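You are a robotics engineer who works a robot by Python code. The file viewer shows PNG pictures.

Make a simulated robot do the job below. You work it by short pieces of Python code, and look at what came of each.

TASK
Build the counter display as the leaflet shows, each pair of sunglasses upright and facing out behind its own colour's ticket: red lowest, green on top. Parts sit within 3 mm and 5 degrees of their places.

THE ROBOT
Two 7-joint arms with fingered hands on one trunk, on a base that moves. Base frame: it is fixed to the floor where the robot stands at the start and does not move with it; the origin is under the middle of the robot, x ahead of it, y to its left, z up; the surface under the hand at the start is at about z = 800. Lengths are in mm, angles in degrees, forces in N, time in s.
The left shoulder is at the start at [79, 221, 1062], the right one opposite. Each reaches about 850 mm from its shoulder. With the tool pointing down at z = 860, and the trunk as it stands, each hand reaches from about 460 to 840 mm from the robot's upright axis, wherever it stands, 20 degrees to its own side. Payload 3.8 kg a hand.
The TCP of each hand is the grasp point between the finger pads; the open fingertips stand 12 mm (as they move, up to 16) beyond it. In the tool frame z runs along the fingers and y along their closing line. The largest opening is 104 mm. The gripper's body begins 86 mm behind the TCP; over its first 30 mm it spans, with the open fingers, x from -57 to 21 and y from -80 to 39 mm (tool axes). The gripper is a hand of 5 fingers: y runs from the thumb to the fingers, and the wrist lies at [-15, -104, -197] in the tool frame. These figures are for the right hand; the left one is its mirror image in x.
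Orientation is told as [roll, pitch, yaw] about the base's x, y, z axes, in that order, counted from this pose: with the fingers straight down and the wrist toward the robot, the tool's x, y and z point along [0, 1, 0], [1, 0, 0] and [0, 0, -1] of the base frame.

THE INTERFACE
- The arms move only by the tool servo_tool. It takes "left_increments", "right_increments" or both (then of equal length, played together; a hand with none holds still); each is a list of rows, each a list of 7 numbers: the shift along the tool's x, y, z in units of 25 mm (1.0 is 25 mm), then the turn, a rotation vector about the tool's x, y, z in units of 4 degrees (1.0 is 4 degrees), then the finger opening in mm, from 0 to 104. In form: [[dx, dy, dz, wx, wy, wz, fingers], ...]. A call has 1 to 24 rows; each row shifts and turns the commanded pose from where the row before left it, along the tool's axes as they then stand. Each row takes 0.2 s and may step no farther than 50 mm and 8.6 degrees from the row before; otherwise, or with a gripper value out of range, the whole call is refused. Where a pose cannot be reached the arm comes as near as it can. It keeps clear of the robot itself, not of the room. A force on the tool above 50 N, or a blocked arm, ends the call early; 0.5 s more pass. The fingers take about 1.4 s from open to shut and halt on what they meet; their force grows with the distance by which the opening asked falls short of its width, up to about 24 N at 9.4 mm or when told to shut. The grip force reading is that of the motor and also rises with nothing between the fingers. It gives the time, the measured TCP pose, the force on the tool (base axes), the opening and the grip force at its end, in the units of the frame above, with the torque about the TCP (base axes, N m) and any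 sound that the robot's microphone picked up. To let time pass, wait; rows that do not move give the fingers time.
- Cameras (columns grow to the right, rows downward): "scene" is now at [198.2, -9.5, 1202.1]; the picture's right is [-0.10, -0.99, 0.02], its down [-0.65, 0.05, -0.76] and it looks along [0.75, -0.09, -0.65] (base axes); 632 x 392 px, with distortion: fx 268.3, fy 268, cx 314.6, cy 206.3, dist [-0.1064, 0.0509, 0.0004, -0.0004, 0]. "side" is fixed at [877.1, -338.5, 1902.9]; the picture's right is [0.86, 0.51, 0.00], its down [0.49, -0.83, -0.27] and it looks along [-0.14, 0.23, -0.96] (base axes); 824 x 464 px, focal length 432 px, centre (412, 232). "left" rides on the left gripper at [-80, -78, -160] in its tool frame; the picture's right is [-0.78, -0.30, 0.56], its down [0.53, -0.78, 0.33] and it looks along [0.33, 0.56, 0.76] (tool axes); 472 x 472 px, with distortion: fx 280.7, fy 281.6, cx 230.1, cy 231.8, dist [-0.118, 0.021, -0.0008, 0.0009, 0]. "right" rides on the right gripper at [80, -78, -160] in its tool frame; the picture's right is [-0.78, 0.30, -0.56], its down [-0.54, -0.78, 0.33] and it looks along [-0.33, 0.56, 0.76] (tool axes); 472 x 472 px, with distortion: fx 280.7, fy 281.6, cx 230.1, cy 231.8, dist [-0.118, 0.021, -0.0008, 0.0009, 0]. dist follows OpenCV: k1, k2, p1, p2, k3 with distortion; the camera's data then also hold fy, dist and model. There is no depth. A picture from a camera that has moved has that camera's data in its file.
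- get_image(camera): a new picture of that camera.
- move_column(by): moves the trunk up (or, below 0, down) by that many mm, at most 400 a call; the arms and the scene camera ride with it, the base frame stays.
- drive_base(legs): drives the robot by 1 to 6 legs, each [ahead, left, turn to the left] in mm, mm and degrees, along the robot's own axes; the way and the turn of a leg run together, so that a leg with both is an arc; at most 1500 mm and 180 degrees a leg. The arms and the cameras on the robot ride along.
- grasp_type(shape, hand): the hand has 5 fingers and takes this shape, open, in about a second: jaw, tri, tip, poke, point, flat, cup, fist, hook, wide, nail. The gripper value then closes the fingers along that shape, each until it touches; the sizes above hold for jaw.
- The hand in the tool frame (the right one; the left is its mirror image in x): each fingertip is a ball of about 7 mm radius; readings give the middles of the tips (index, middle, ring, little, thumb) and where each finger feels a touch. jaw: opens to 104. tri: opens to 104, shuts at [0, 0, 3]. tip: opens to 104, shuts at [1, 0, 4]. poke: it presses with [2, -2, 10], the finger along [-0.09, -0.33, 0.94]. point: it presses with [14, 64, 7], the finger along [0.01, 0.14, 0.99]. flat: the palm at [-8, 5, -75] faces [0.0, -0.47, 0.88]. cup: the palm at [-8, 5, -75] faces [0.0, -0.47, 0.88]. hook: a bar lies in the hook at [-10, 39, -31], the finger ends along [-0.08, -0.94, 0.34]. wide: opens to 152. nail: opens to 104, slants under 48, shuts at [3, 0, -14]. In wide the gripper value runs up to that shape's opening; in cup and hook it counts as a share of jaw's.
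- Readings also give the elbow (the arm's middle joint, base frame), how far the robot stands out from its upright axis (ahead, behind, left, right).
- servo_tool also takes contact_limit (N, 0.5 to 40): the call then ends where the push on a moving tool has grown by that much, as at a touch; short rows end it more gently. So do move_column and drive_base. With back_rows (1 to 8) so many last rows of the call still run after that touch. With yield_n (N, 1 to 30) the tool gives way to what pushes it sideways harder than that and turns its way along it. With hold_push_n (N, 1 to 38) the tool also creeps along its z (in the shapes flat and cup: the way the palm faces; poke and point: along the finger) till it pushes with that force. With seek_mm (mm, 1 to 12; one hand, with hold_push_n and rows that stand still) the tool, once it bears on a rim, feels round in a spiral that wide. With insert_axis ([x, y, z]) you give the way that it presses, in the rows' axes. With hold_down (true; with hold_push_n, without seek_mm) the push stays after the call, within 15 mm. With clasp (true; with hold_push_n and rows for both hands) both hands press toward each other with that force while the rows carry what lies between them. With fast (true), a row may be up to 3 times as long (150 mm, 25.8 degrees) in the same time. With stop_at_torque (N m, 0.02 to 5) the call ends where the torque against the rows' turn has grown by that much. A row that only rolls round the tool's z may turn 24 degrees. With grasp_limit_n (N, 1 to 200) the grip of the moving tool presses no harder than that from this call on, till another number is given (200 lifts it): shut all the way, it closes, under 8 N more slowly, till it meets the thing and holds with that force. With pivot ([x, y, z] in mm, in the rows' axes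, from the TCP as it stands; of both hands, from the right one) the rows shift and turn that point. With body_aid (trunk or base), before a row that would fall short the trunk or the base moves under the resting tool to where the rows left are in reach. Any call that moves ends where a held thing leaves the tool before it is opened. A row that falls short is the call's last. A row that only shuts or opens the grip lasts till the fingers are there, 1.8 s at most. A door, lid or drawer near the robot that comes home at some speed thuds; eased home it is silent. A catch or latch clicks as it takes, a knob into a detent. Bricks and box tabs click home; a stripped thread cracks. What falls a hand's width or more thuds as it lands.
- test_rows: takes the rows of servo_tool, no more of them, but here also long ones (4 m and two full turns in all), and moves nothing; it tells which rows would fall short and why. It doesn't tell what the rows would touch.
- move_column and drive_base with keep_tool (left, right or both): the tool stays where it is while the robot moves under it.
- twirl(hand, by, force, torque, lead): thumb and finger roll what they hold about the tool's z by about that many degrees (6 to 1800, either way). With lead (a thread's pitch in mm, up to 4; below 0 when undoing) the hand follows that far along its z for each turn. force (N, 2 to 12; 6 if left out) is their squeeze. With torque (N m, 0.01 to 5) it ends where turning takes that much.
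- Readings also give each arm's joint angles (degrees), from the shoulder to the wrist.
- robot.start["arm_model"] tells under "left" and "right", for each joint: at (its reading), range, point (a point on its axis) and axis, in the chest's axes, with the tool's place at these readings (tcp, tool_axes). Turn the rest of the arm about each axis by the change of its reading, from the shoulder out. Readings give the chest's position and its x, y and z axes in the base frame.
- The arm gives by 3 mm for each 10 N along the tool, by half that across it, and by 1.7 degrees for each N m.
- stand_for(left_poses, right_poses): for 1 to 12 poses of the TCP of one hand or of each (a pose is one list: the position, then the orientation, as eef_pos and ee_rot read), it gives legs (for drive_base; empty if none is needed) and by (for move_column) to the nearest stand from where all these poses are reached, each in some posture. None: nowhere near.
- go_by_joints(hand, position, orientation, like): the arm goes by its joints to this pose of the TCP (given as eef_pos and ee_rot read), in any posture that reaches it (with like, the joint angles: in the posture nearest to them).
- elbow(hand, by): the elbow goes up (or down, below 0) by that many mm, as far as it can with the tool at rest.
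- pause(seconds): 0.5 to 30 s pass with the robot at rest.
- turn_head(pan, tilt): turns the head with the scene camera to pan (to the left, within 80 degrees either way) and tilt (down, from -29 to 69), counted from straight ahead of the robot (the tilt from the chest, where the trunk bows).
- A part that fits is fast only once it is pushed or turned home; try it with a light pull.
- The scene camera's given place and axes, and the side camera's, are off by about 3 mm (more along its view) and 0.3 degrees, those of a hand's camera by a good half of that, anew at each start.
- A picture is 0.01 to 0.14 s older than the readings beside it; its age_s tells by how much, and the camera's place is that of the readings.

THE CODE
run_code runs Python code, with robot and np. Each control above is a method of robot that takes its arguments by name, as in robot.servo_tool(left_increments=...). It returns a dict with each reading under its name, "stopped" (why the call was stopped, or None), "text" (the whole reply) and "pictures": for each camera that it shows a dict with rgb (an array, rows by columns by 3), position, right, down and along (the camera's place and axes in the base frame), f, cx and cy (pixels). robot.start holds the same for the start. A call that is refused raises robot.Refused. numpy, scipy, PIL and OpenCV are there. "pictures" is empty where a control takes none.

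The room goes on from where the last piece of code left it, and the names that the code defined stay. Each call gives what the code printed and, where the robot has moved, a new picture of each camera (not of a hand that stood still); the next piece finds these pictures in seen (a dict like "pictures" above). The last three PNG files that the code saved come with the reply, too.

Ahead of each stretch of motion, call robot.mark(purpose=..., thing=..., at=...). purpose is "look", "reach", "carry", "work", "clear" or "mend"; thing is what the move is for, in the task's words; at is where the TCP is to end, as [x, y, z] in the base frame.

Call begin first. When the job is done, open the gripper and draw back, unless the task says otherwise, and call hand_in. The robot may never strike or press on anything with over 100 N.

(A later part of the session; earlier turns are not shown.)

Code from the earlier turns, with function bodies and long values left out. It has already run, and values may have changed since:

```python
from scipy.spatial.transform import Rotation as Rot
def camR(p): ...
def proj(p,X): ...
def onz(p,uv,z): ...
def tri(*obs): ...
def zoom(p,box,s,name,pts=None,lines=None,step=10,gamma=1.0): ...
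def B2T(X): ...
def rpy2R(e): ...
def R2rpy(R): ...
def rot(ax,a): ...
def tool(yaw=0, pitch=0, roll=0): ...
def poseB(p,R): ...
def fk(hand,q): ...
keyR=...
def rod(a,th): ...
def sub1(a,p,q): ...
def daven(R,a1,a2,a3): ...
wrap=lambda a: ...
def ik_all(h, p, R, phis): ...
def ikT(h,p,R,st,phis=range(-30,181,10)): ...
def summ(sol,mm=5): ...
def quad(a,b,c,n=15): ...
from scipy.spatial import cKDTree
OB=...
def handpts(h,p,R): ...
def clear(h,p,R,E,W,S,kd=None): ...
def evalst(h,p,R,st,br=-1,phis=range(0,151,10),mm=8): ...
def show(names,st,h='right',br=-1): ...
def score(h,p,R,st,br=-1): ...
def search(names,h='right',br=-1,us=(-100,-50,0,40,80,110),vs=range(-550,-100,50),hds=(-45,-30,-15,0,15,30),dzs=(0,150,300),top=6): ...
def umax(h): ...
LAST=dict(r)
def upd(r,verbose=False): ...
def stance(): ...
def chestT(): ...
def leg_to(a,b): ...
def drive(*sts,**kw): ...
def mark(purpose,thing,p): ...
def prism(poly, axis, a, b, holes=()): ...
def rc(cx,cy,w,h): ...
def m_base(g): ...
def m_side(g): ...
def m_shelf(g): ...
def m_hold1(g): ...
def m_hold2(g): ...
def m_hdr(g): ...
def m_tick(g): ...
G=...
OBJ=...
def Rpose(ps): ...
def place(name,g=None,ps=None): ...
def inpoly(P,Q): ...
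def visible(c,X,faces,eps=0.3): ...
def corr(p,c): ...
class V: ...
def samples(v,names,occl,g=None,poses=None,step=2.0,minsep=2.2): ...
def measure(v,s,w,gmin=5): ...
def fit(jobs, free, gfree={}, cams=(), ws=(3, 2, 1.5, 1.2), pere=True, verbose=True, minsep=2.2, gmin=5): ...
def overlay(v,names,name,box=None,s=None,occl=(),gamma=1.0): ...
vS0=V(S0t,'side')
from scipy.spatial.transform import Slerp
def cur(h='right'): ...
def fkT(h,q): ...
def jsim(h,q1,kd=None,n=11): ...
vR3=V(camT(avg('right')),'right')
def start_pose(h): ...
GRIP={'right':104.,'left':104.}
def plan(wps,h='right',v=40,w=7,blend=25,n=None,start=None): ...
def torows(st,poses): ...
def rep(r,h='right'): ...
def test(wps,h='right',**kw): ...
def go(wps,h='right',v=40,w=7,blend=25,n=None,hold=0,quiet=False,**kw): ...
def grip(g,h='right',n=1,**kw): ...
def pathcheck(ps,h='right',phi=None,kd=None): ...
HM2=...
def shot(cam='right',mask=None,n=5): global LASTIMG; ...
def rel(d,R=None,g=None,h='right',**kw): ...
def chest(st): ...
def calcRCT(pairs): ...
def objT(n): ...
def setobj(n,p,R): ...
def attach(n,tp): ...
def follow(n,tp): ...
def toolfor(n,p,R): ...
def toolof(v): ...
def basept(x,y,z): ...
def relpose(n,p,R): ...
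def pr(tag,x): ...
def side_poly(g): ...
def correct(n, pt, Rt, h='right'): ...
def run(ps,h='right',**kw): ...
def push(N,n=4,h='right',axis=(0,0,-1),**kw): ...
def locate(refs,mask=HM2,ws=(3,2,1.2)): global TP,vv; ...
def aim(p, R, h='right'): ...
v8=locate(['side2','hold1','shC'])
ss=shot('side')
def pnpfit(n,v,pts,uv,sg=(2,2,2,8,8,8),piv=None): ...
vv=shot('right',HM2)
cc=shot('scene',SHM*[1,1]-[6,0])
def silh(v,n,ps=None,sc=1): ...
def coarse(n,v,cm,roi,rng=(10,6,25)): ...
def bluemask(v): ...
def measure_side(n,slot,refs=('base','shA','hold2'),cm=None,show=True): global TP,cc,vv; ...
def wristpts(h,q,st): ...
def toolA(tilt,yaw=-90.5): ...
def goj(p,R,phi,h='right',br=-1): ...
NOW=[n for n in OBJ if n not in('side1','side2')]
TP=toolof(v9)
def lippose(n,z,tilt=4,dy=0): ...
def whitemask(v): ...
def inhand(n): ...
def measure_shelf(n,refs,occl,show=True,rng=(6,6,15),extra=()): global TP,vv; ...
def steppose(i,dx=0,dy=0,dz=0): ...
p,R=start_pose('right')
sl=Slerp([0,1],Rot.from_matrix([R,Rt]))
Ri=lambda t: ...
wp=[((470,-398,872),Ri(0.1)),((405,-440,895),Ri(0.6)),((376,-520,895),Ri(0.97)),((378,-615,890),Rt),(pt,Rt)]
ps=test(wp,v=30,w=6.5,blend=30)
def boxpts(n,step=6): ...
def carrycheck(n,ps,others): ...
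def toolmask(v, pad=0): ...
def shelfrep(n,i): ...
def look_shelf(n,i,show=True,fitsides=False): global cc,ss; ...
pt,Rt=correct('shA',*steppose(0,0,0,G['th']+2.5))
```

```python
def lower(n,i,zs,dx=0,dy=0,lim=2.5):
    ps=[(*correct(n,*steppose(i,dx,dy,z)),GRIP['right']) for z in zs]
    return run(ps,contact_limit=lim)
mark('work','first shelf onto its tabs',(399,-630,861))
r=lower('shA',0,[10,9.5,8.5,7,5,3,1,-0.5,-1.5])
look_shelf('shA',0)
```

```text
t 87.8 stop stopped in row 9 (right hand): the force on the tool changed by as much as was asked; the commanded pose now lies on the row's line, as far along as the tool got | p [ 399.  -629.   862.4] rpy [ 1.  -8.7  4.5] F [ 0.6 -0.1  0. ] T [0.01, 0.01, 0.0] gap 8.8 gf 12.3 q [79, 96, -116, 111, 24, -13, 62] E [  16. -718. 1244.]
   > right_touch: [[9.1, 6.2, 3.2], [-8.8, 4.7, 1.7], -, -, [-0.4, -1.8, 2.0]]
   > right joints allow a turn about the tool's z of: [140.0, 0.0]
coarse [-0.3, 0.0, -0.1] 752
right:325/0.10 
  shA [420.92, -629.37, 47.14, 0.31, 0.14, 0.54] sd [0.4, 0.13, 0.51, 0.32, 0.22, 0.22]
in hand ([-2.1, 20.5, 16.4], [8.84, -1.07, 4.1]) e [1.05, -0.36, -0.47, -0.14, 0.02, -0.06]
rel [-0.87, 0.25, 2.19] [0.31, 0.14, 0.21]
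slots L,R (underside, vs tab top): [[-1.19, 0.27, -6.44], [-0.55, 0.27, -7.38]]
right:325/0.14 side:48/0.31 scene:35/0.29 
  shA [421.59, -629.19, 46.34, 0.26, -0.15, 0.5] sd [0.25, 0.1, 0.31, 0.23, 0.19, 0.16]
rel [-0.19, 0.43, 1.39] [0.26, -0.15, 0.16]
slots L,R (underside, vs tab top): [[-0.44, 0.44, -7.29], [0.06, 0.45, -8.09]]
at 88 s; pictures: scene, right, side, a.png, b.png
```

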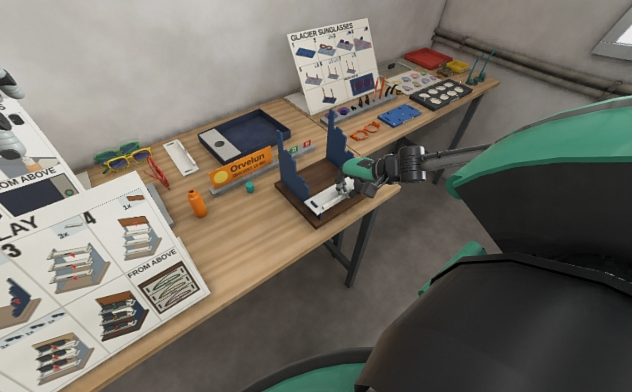

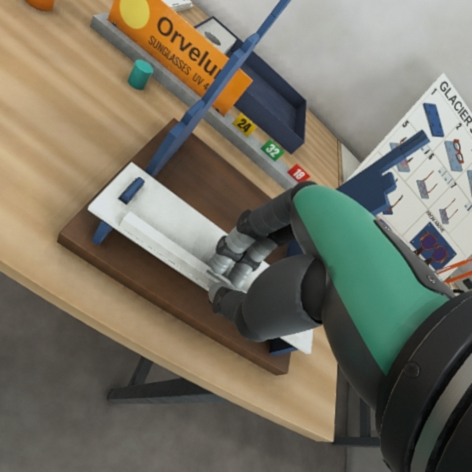

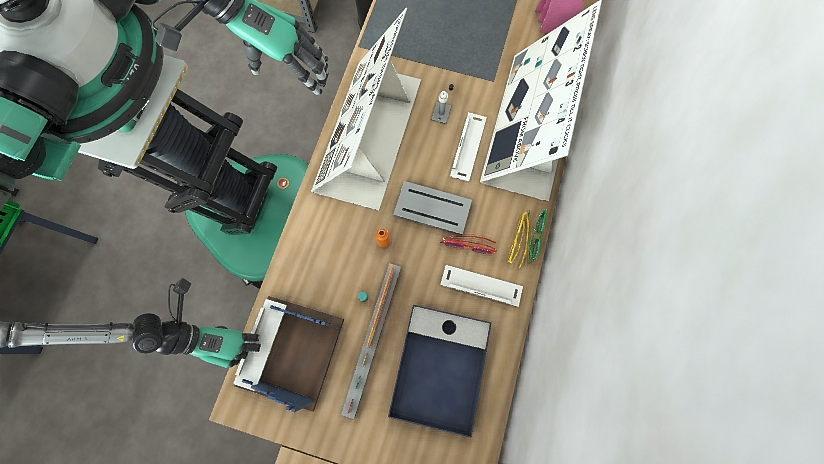

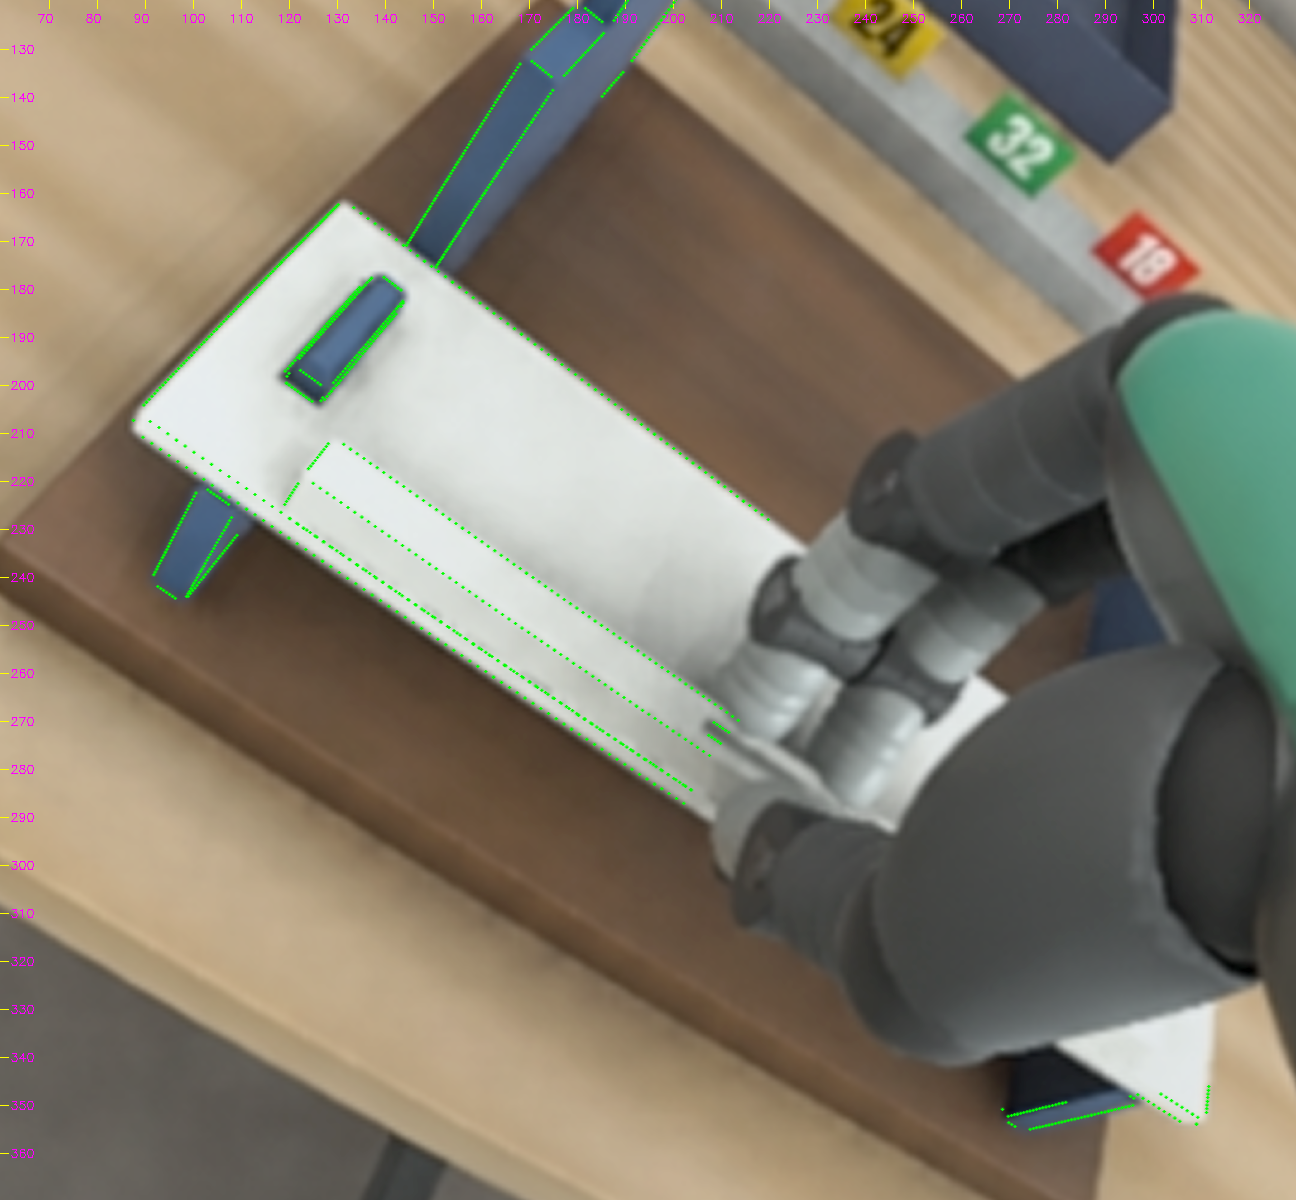

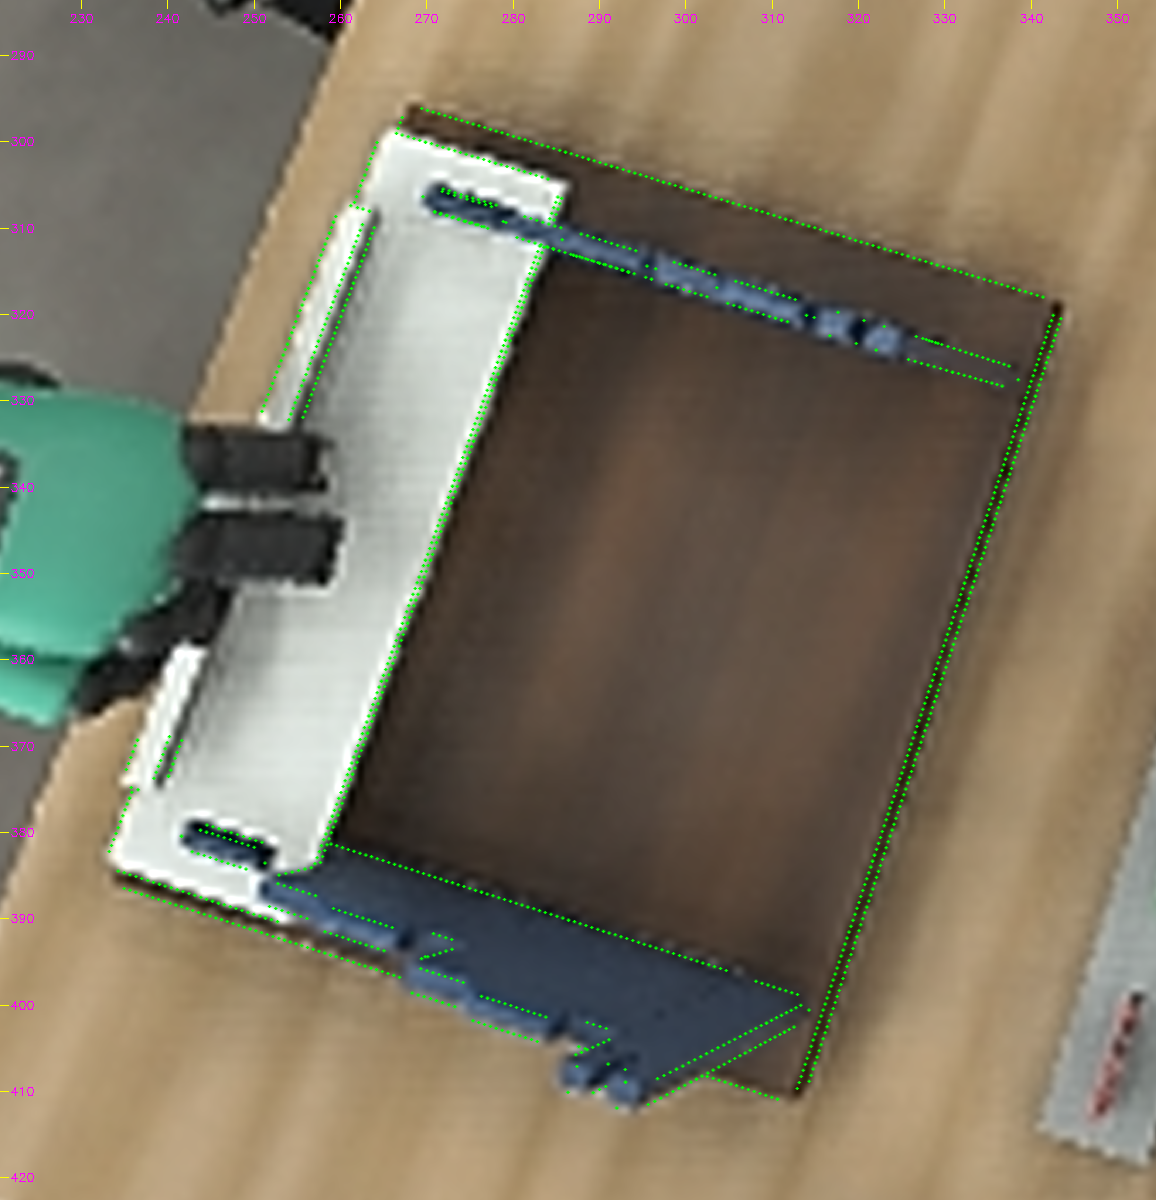

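```python
r=push(5,4)
mark('clear','first shelf',(380,-630,930))
r=grip(24)
def seated(n,i):
    global vv,TP,ss,cc
    setobj(n,*steppose(i)); vv=shot('right',HM2); ss=toolmask(shot('side')); cc=toolmask(shot('scene'))
    fit([(vv,['base','hold2','sL','sR','hdr'],NOW),(cc,['base','shB','hold2','hdr','sL','sR'],NOW)],{},ws=(3,2,1.2),verbose=False); TP=toolof(vv)
    fit([(vv,[n],NOW),(ss,[n],NOW),(cc,[n],NOW)],{n:[.4,.4,2,2,2,.3]},ws=(3,2,1.2),pere=False,minsep=1.5); shelfrep(n,i)
    overlay(vv,[n,'sL','sR'],'a.png',occl=NOW,box=(60,120,330,370),gamma=0.8)
seated('shA',0)
```

```text
t 88.8 stop None | p [ 399.  -628.5  861.4] rpy [ 0.9 -8.8  4.5] F [ 0.4 -0.5  5.3] T [0.01, -0.04, 0.0] gap 8.9 gf 12.8 q [80, 96, -117, 111, 23, -13, 63] E [  16. -716. 1243.]
   > right_mean force: [0.4, -0.76, 2.92]
   > right_touch: [[8.9, 6.0, 3.1], [-9.6, 4.6, 2.0], -, -, [0.4, -2.1, 0.9]]
   > right joints allow a turn about the tool's z of: [140.0, 0.0]
t 91.1 stop None | p [ 399.2 -628.6  861.3] rpy [ 1.  -8.7  4.5] F [ 0.9  0.8 -0.4] T [-0.02, -0.03, 0.0] gap 25.2 gf 0.1 q [80, 96, -116, 111, 24, -13, 62] E [  16. -716. 1243.]
   > right_mean force: [0.22, -0.24, 0.74]
   > right joints allow a turn about the tool's z of: [140.0, 0.0]
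   tips [[8.1, 19.2, 2.9], [-7.2, 19.0, 2.5], [-24.5, -5.5, -57.0], [-36.1, -8.5, -64.2], [0.0, -20.0, 2.7]]
right:433/0.14 side:43/0.27 scene:34/0.28 
  shA [421.62, -629.1, 46.23, 0.15, -0.09, 0.39] sd [0.21, 0.1, 0.25, 0.2, 0.17, 0.14]
rel [-0.16, 0.52, 1.28] [0.15, -0.09, 0.06]
slots L,R (underside, vs tab top): [[-0.26, 0.52, -7.58], [-0.07, 0.52, -8.04]]
at 91 s; pictures: scene, right, side, a.png
```

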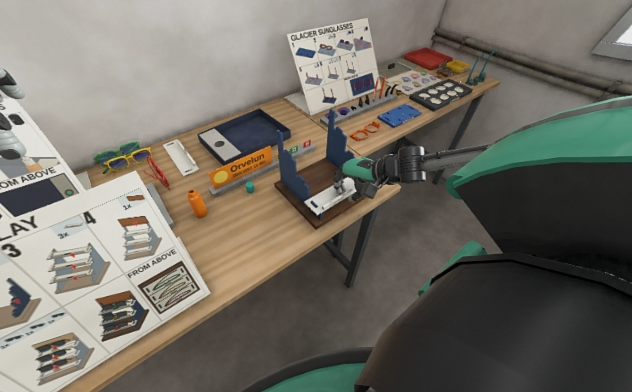

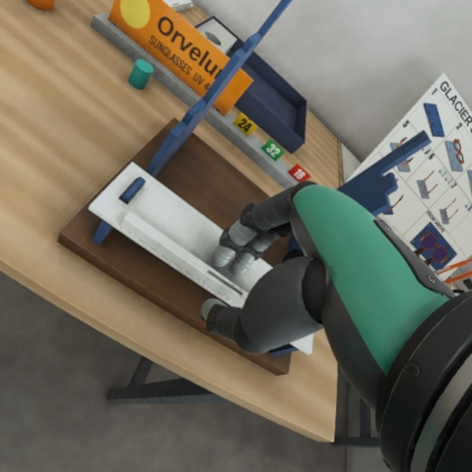

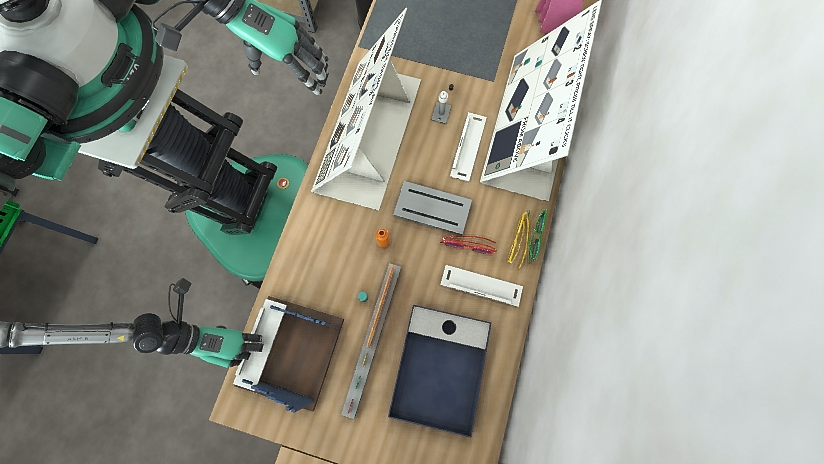

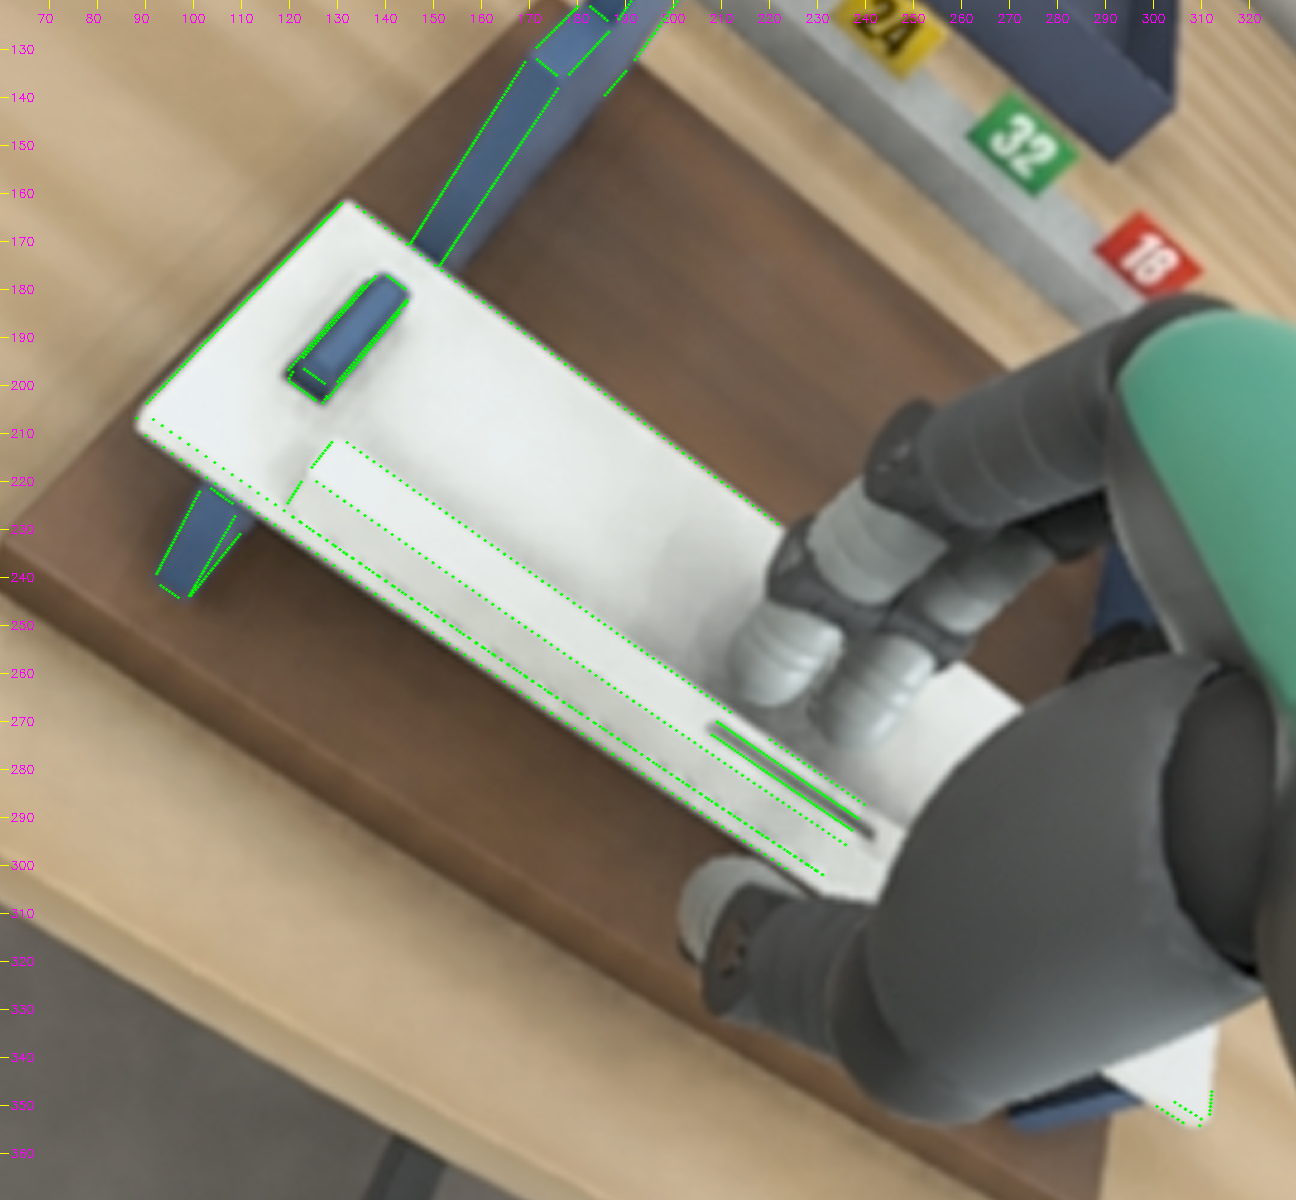

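```python
SEAT=relpose('shA',*steppose(0))[0]
zoom(ss.p,(60,60,330,290),5.5,'a.png',step=10)
print('pump',tri((vR3.c(),(178,119)),(v8.c(),(224,43)),(vS0.c(),(443.5,95))))
zoom(vR3.p,(0,0,472,472),3,'b.png',step=20)
```

```text
pump (array([660.8, 110. , 894.7]), [array([0.8, 0.1]), array([-0.3,  0.5]), array([-0.6, -0.1])])
at 91 s; pictures: a.png, b.png
```

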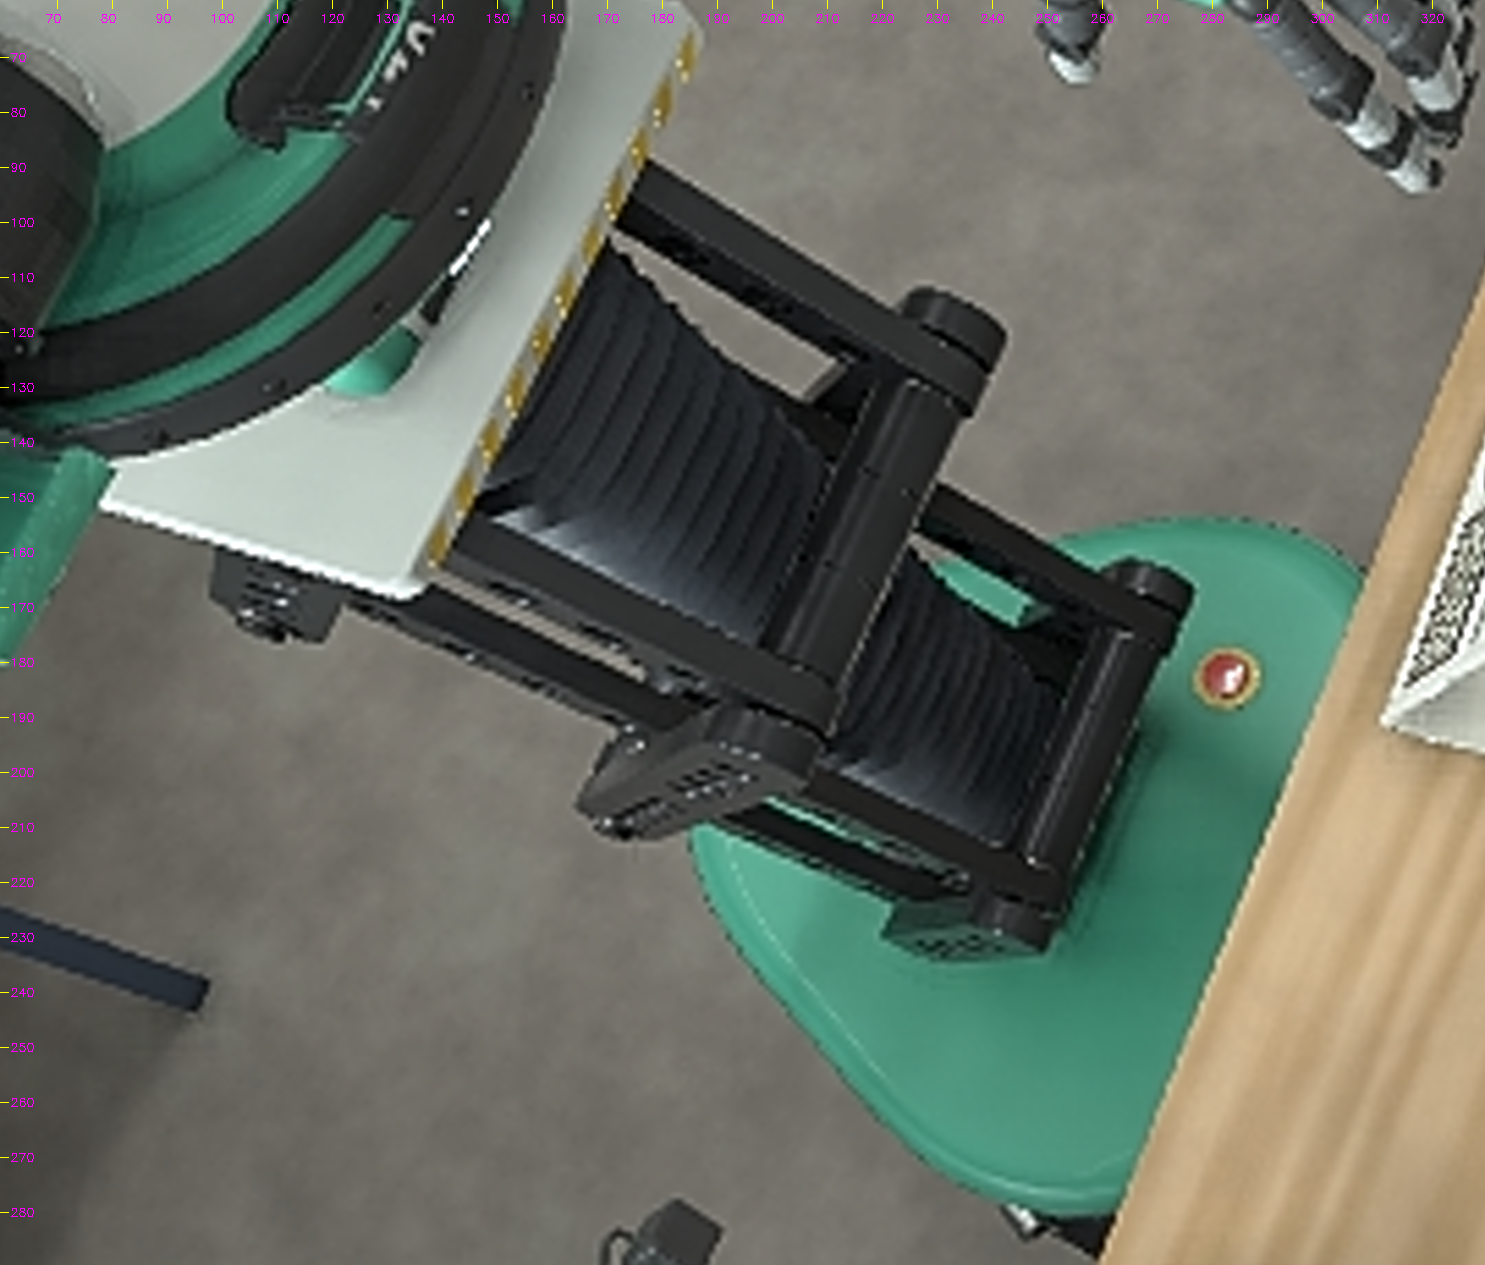

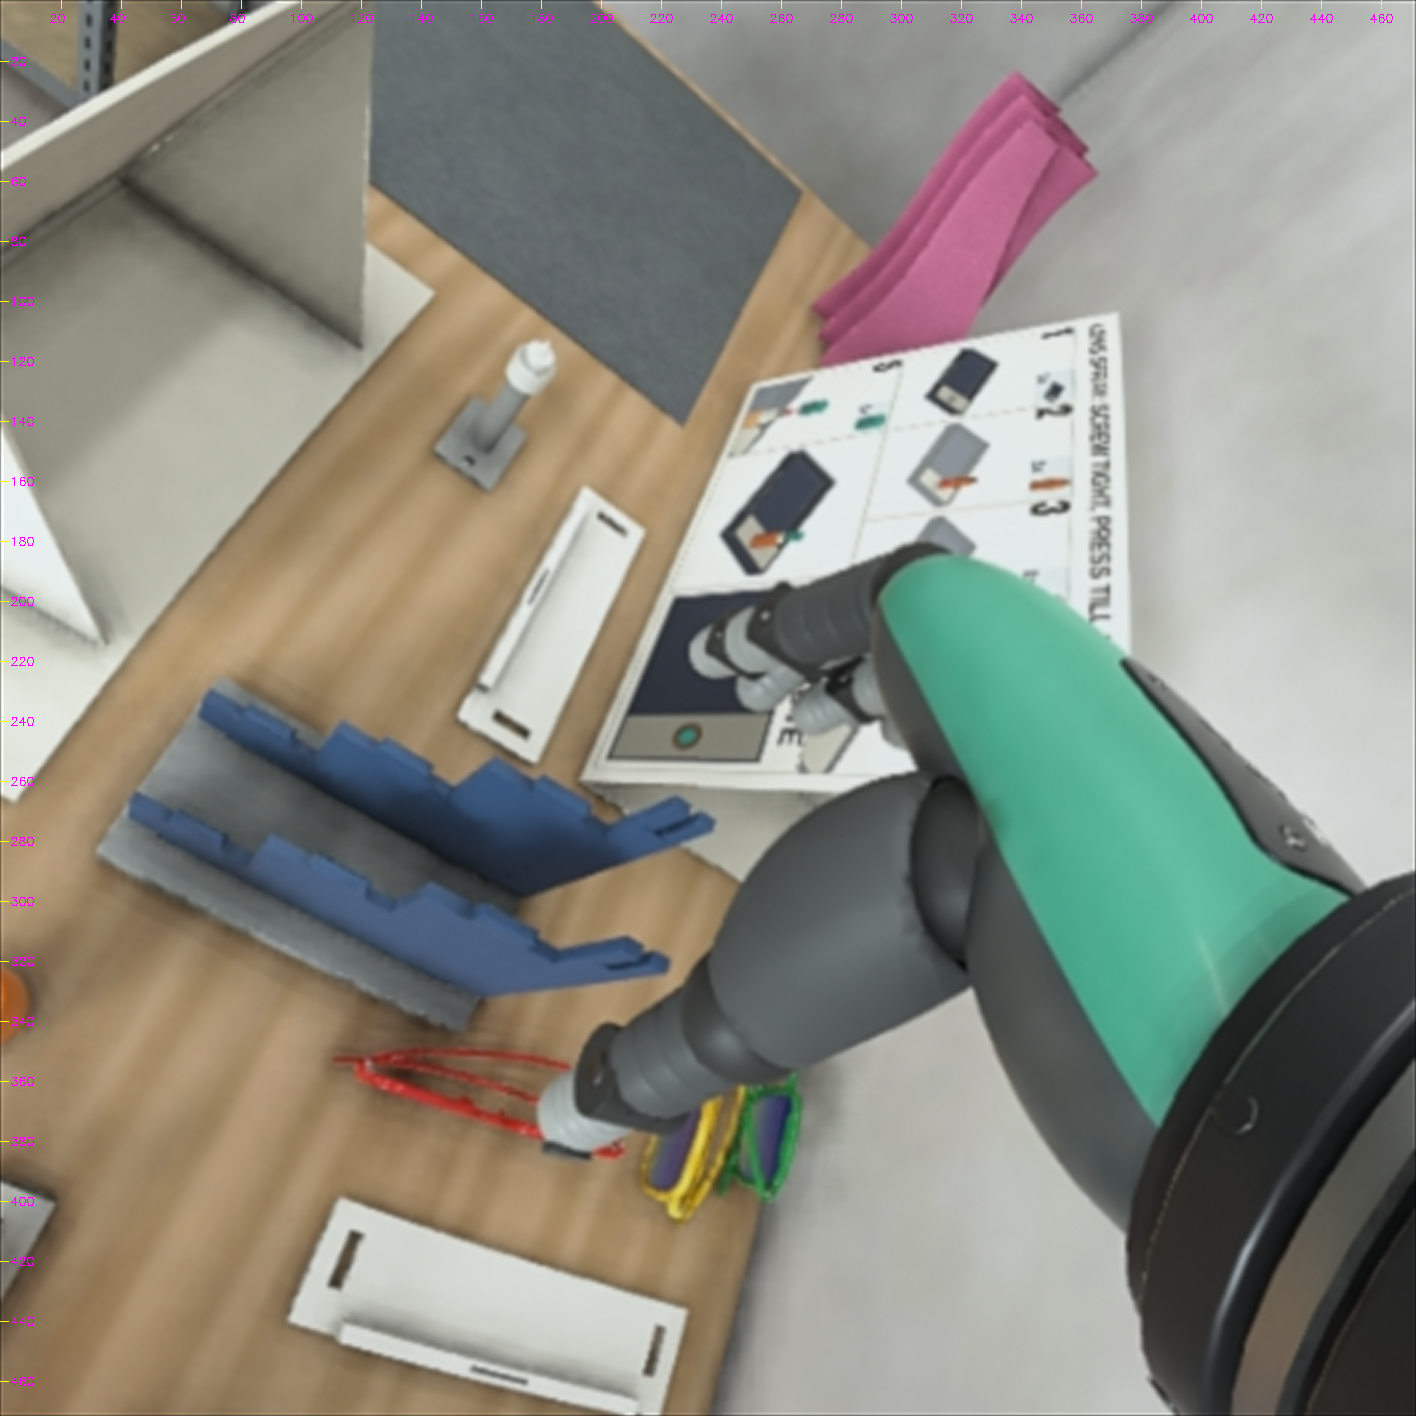

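```python
st=stance()
for z in (760,800,840): print(z,(onz(ss.c(),[(207,203),(242.5,120),(172,212),(120,176),(100,173)],z)-[st[0],st[1],0]).round()[:,:2].tolist())
print('plat',(onz(ss.c(),[(135,168),(187,65),(78,152)],1030)-[st[0],st[1],0]).round().tolist())
OB['pump']=quad((650,110,800),(672,110,800),(650,110,905),8); OB['disp']=np.r_[boxpts('sL',8),boxpts('sR',8)]
KD=cKDTree(np.concatenate([v for k,v in OB.items() if k not in('table','disp')]))
def umax(h): return 330-max(95*np.cos(np.radians(h))+150*abs(np.sin(np.radians(h))),-150*np.cos(np.radians(h))+0+150*abs(np.sin(np.radians(h))))
keyR['shB']=lippose('shB',14); keyR['shC']=lippose('shC',14)
keyR['shBup']=(keyR['shB'][0]+[-10,0,100],keyR['shB'][1]); keyR['shCup']=(keyR['shC'][0]+[0,-20,130],keyR['shC'][1])
keyR['mid']=((455,-630,910),tool(4,9)); keyR['top']=((511,-630,958),tool(4,9)); keyR['midup']=((430,-630,950),tool(4,9)); keyR['topup']=((480,-630,1000),tool(4,9))
kw=dict(us=(100,130,150,165),dzs=(0,),top=8,hds=(30,40,50,60,70),vs=range(-500,-100,50))
print('B'); search(['shB','shBup'],**kw)
print('C'); search(['shC','shCup'],**kw)
kw=dict(us=(0,50,100,150),dzs=(0,),top=12,hds=(-30,-15,0,15,30),vs=range(-400,-100,50))
print('mid/top'); search(['mid','top','midup','topup'],**kw)
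```

```text
760 [[109.0, -124.0], [104.0, 145.0], [27.0, -177.0], [-161.0, -121.0], [-220.0, -129.0]]
800 [[133.0, -132.0], [128.0, 128.0], [53.0, -182.0], [-129.0, -128.0], [-186.0, -136.0]]
840 [[156.0, -139.0], [151.0, 112.0], [79.0, -188.0], [-96.0, -136.0], [-151.0, -143.0]]
plat [[82.0, -145.0, 1030.0], [81.0, 128.0, 1030.0], [-56.0, -147.0, 1030.0]]
B
   [(39, (150, -450, 70, 0)), (35, (150, -500, 70, 0)), (33, (150, -400, 70, 0)), (29, (150, -350, 70, 0)), (29, (150, -400, 60, 0)), (29, (150, -350, 60, 0)), (26, (150, -300, 70, 0)), (26, (150, -450, 60, 0))]
C
   [(33, (150, -150, 50, 0)), (33, (130, -200, 60, 0)), (32, (150, -200, 50, 0)), (31, (130, -250, 60, 0)), (31, (130, -250, 70, 0)), (31, (130, -150, 60, 0)), (31, (130, -300, 70, 0)), (31, (130, -200, 70, 0))]
mid/top
   [(54, (0, -200, -30, 0)), (53, (0, -150, -30, 0)), (51, (50, -150, -30, 0)), (47, (0, -250, -30, 0)), (47, (0, -150, -15, 0)), (43, (50, -200, -30, 0)), (42, (0, -300, -30, 0)), (42, (100, -150, -30, 0)), (39, (0, -200, -15, 0)), (38, (0, -350, -30, 0)), (38, (50, -150, -15, 0)), (36, (50, -250, -30, 0))]
at 91 s; pictures: none, as the robot has not moved
```

```python
print('feet',onz(cc.c(),[(348,287),(328,247)],0), 'top',onz(cc.c(),[(374,210)],770))
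print(onz(vv.c(),[(108,400),(135,395)],0))
zoom(cc.p,(290,170,420,310),7,'a.png',gamma=0.6)
for st in [(140,-430,70,0),(140,-380,68,0),(140,-340,70,0),(135,-270,62,0)]:
    print(st); show(['shB','shBup','shC','shCup'],st)
for st in [(20,-250,-15,0),(40,-300,-25,0),(0,-250,0,0),(50,-250,-10,0)]:
    print(st); show(['mid','top','midup','topup'],st)
```

```text
feet [[ 402.  -790.7    0. ]
 [ 663.1 -866.4    0. ]] top [[ 352.6 -716.8  770. ]]
[[ 396.4 -792.5    0. ]
 [ 444.3 -865.9    0. ]]
(140, -430, 70, 0)
  shB    phi 0..110 best 10 m33 c67 [19, 45, 52, 35, 53, -81, -93]
  shBup  phi 0..100 best 60 m42 c89 [-17, 60, 38, 61, 97, -73, -71]
  shC    --
  shCup  phi 40..100 best 100 m37 c60 [86, 40, -101, 61, 51, -78, 101]
(140, -380, 68, 0)
  shB    phi 0..110 best 10 m30 c67 [18, 47, 54, 32, 53, -83, -97]
  shBup  phi 0..100 best 60 m39 c89 [-20, 60, 42, 59, 98, -76, -76]
  shC    phi 90..110 best 110 m37 c19 [75, 32, -110, 48, 52, -64, 108]
  shCup  phi 50..100 best 100 m35 c60 [87, 48, -102, 74, 49, -80, 104]
(140, -340, 70, 0)
  shB    phi 0..110 best 10 m28 c67 [11, 50, 63, 30, 53, -86, -101]
  shBup  phi 0..90 best 60 m36 c89 [-30, 57, 53, 58, 99, -79, -80]
  shC    phi 80..100 best 100 m45 c34 [69, 46, -97, 66, 40, -70, 111]
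  shCup  phi 50..100 best 100 m33 c60 [88, 59, -104, 87, 47, -82, 108]
(135, -270, 62, 0)
  shB    --
  shBup  phi 0..110 best 80 m39 c89 [-27, 71, 32, 47, 119, -76, -90]
  shC    phi 80..100 best 100 m45 c35 [70, 47, -99, 74, 37, -70, 111]
  shCup  phi 50..100 best 100 m34 c60 [89, 59, -105, 94, 45, -81, 107]
(20, -250, -15, 0)
  mid    phi 0..140 best 20 m38 c162 [9, 19, 2, 106, 33, -68, -16]
  top    phi 0..100 best 30 m46 c210 [25, 28, -10, 98, 37, -68, -6]
  midup  phi 0..140 best 10 m30 c202 [9, 12, 10, 114, 29, -79, -21]
  topup  phi 0..140 best 30 m37 c252 [22, 30, -5, 107, 39, -75, -3]
(40, -300, -25, 0)
  mid    phi 0..100 best 20 m38 c162 [14, 16, -14, 106, 27, -67, -10]
  top    phi 0..100 best 40 m47 c210 [35, 27, -33, 97, 36, -64, 6]
  midup  phi 0..130 best 10 m29 c202 [12, 8, -6, 115, 24, -78, -15]
  topup  phi 0..100 best 30 m37 c252 [29, 23, -21, 107, 34, -76, 2]
(0, -250, 0, 0)
  mid    phi 0..150 best 10 m31 c162 [0, 10, 26, 113, 30, -73, -23]
  top    phi 0..150 best 20 m37 c210 [10, 24, 16, 107, 33, -74, -11]
  midup  phi 0..150 best 0 m22 c202 [4, 3, 33, 122, 27, -85, -29]
  topup  phi 0..150 best 10 m29 c252 [12, 17, 24, 115, 30, -86, -16]
(50, -250, -10, 0)
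  mid    phi 0..150 best 10 m29 c162 [1, 10, 17, 115, 30, -74, -24]
  top    phi 0..140 best 10 m35 c210 [14, 13, 12, 109, 28, -79, -19]
  midup  phi 0..150 best 0 m20 c202 [3, 1, 24, 124, 27, -86, -30]
  topup  phi 0..140 best 10 m26 c252 [13, 14, 15, 118, 30, -87, -17]
at 91 s; pictures: a.png
```

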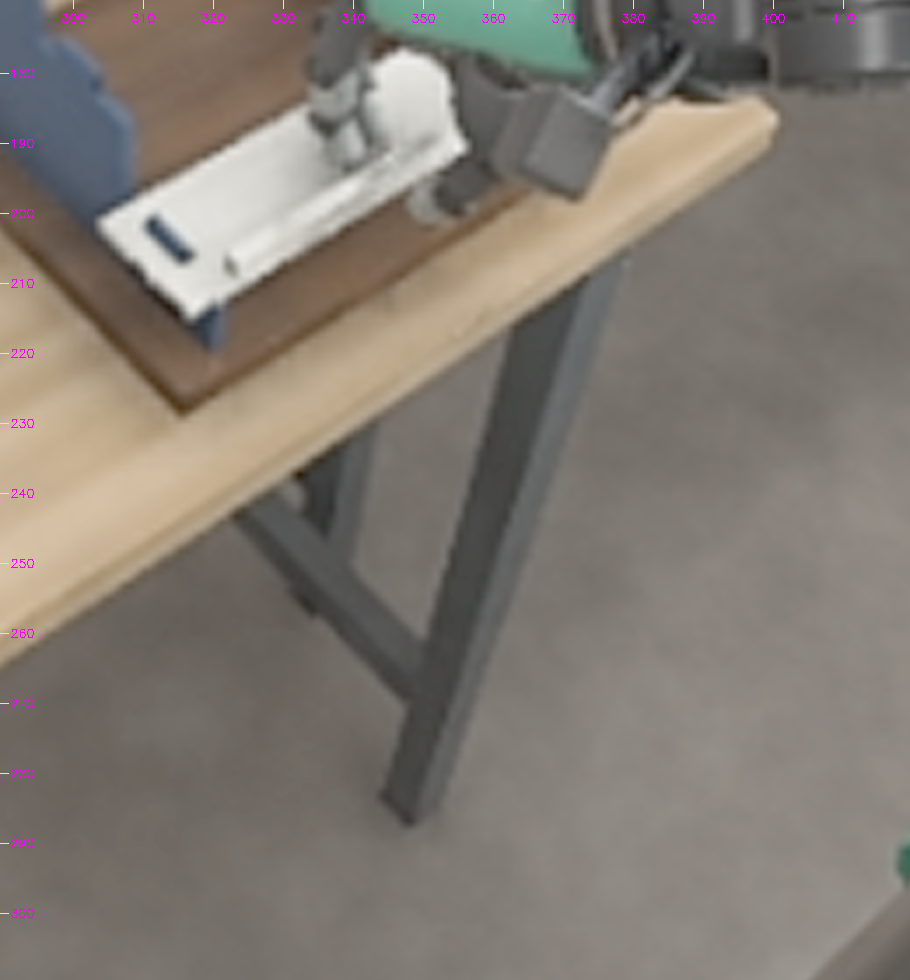

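```python
p,R=cur()
wp=[(p+[-3,0,40],R,24),(p+[10,10,200],tool(10,4),24)]
test(wp,v=40)
r=go(wp,v=40)
mark('reach','second shelf',keyR['shB'][0])
r=drive((140,-390,68,0))
print(cur()[0],R2rpy(cur()[1]),LAST['right_joint angles'])
pB,RB=lippose('shB',70)
wp=[((800,-300,1030),tool(88,4),24),(pB,RB,24)]
test(wp,v=40,blend=50)
for x in ikT('right',pB,RB,chestT(),range(20,111,15)):
    if x[1][5]<0: print(x[0],x[1],round(x[2]))
```

```text
7 rows: every row is in reach
t 93.0 stop None | p [ 407.  -617.2 1059.3] rpy [ 0.2 -4.  10.1] F [-1.1 -0.1 -0.9] T [-0.0, -0.01, -0.01] gap 25.5 gf 0.0 q [76, 106, -78, 121, 87, -44, 8] E [ -31. -710. 1282.]
   > right joints allow a turn about the tool's z of: [150.0, -180.0]
legs [[  14. -252.   68.]] stopped stopped in leg 1: the robot was blocked (the scanner: something stands in the base's way); the commanded pose is now the measured one stance [ 140.7 -390.1   68.     0. ]
[ 678.4 -168.  1061. ] [ 0.2 -4.1 77.6] [76.1, 106.5, -77.8, 121.4, 87.1, -43.7, 7.8]
11 rows: right hand would fall short: row 10, 11 (row 10: joint 3, 5 at its end (1 is at the shoulder); short by 6.0 mm and 0.0 degrees; another posture of the arm reaches the last pose; with body_aid the robot looks for a place from which the rows are in reach)
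20 [ 11.   48.1  49.9  45.9  62.  -87.5 -86. ] 27
35 [  4.1  52.5  41.5  45.9  75.8 -82.4 -84. ] 33
50 [ -2.4  57.4  33.1  45.9  89.7 -76.9 -83.3] 38
65 [ -8.3  62.7  24.6  45.9 103.8 -71.5 -84. ] 44
80 [-13.4  68.5  15.6  45.9 118.5 -66.3 -86.1] 44
95 [-17.   74.6   5.3  45.9 134.1 -61.9 -89.7] 30
110 [-15.9  80.7  -9.5  45.9 150.5 -58.5 -94.7] 13
at 101 s; pictures: scene, right, left, side
```

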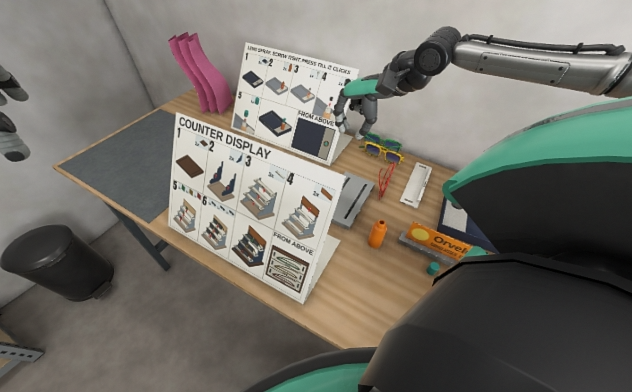

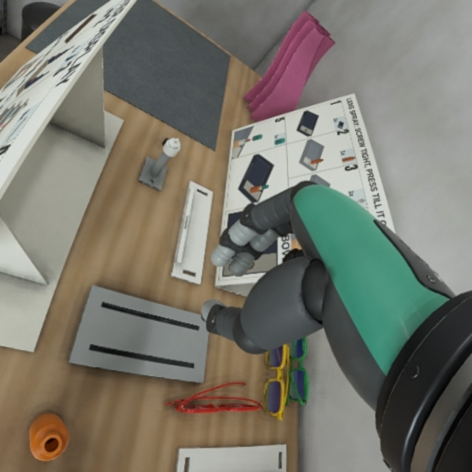

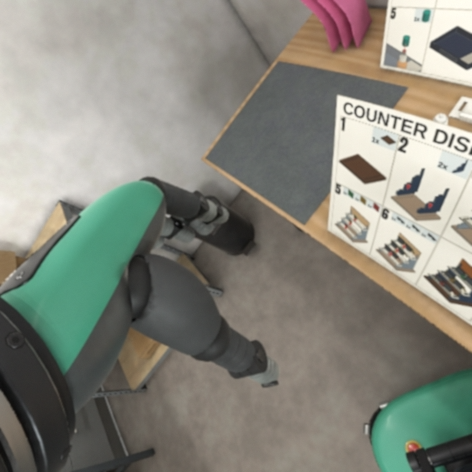

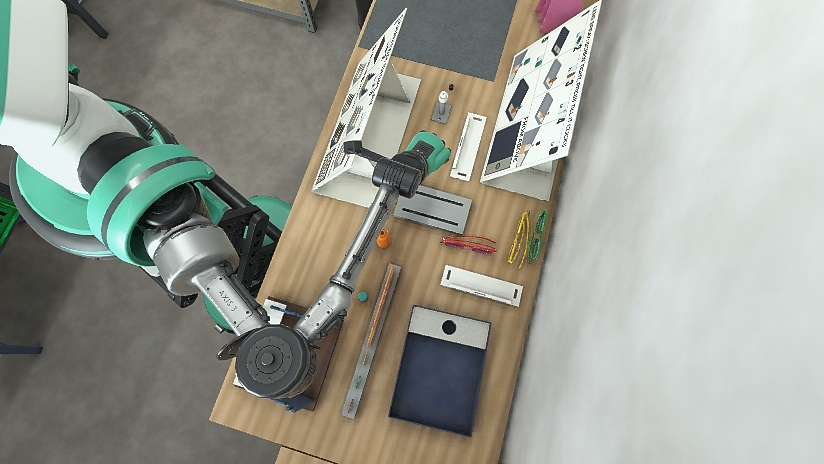

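```python
pB,RB=lippose('shB',95)
q1=[x for x in ikT('right',pB,RB,chestT(),[65]) if x[1][5]<0 and abs(x[1][2])<135][0][1]
KD2=cKDTree(np.concatenate([v for k,v in OB.items() if k not in('table',)]))
jsim('right',q1,KD2)
```

```text
0.0 [ 677.3 -168.  1060.3] z [0.01, 0.07, -1.0] E [ 597.9 -607.6 1279.2] W [ 667.  -286.9 1249.5] c 109
0.1 [ 712.6 -156.6 1070.6] z [0.11, 0.03, -0.99] E [ 609.9 -586.2 1283.2] W [ 691.8 -267.8 1263.5] c 140
0.2 [ 741.7 -144.  1078.7] z [0.17, 0.01, -0.98] E [ 619.9 -565.5 1280.3] W [ 715.5 -250.5 1273.7] c 153
0.3 [ 767.  -133.7 1081.9] z [0.21, -0.0, -0.98] E [ 627.6 -547.2 1271.2] W [ 740.  -237.7 1278.1] c 167
0.4 [ 790.6 -129.1 1078.1] z [0.22, -0.0, -0.98] E [ 632.6 -532.4 1256.9] W [ 766.9 -232.3 1275.1] c 154
0.5 [ 813.9 -133.4 1066. ] z [0.21, 0.0, -0.98] E [ 634.6 -522.4 1238.6] W [ 796.7 -236.8 1263.6] c 130
0.6 [ 837.2 -149.1 1044.9] z [0.18, 0.01, -0.98] E [ 633.5 -517.9 1217.6] W [ 828.5 -253.7 1242.4] c 107
0.7 [ 859.5 -178.5 1015.1] z [0.14, 0.02, -0.99] E [ 629.2 -519.3 1195.6] W [ 860.  -285.  1211.8] c 95
0.8 [ 878.4 -223.   978.2] z [0.09, 0.04, -1.0] E [ 621.5 -526.8 1174.1] W [ 887.3 -332.4 1173.2] c 102
0.9 [ 890.9 -283.2  937.4] z [0.04, 0.05, -1.0] E [ 610.6 -540.2 1154.8] W [ 905.8 -396.5 1129.7] c 84
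1.0 [ 894.2 -358.7  896.7] z [-0.0, 0.07, -1.0] E [ 596.5 -558.9 1139.1] W [ 910.9 -476.4 1086.2] c 76
at 101 s; pictures: none, as the robot has not moved
```

```python
r=goj(pB,RB,75)
v15=shot('right',HM2)
NOW=[n for n in OBJ if n not in('side1','side2')]
fit([(v15,['shB','hold1','shC'],NOW)],{},ws=(3,2,1.2)); TP=toolof(v15); print(TP[0],v15.e)
overlay(v15,['shB','hold1'],'a.png',occl=NOW,box=(0,100,340,420))
p1,Rl=aim(*lippose('shB',20))
test([(p1,Rl,22)],v=20)
for x in ikT('right',p1,Rl,chestT(),[60,75,90]):
    if x[1][5]<0: print(x[0],x[1],x[3])
```

```text
t 104.5 stop None | p [ 894.1 -358.5  896. ] rpy [ 0.2 -4.  91.1] F [-0.1  0.4  0.1] T [-0.02, -0.0, 0.02] gap 25.5 gf 0.1 q [117, 94, -148, 52, 158, -57, -94] E [ 625. -556. 1227.]
   > stops so far: 1
right:708/0.20 
[ 892.9 -358.2  896.5] [ 0.3  0.2  0.1  0.  -0.1  0. ]
6 rows: right hand would fall short: row 2, 3, 4, 5 (row 2: joint 3, 5 at its end (1 is at the shoulder); short by 13.0 mm and 0.0 degrees; another posture of the arm reaches the last pose; with body_aid the robot looks for a place from which the rows are in reach)
60 [  4.2  59.7  17.   34.1 100.8 -71.3 -91.9] [ 600.7 -517.  1112.4]
75 [  2.4  64.3   4.3  34.1 115.7 -67.3 -93.2] [ 606.4 -522.8 1126.4]
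90 [  3.   68.9 -10.5  34.1 131.2 -63.9 -95.7] [ 612.7 -524.4 1141.3]
at 105 s; pictures: scene, right, side, a.png
```

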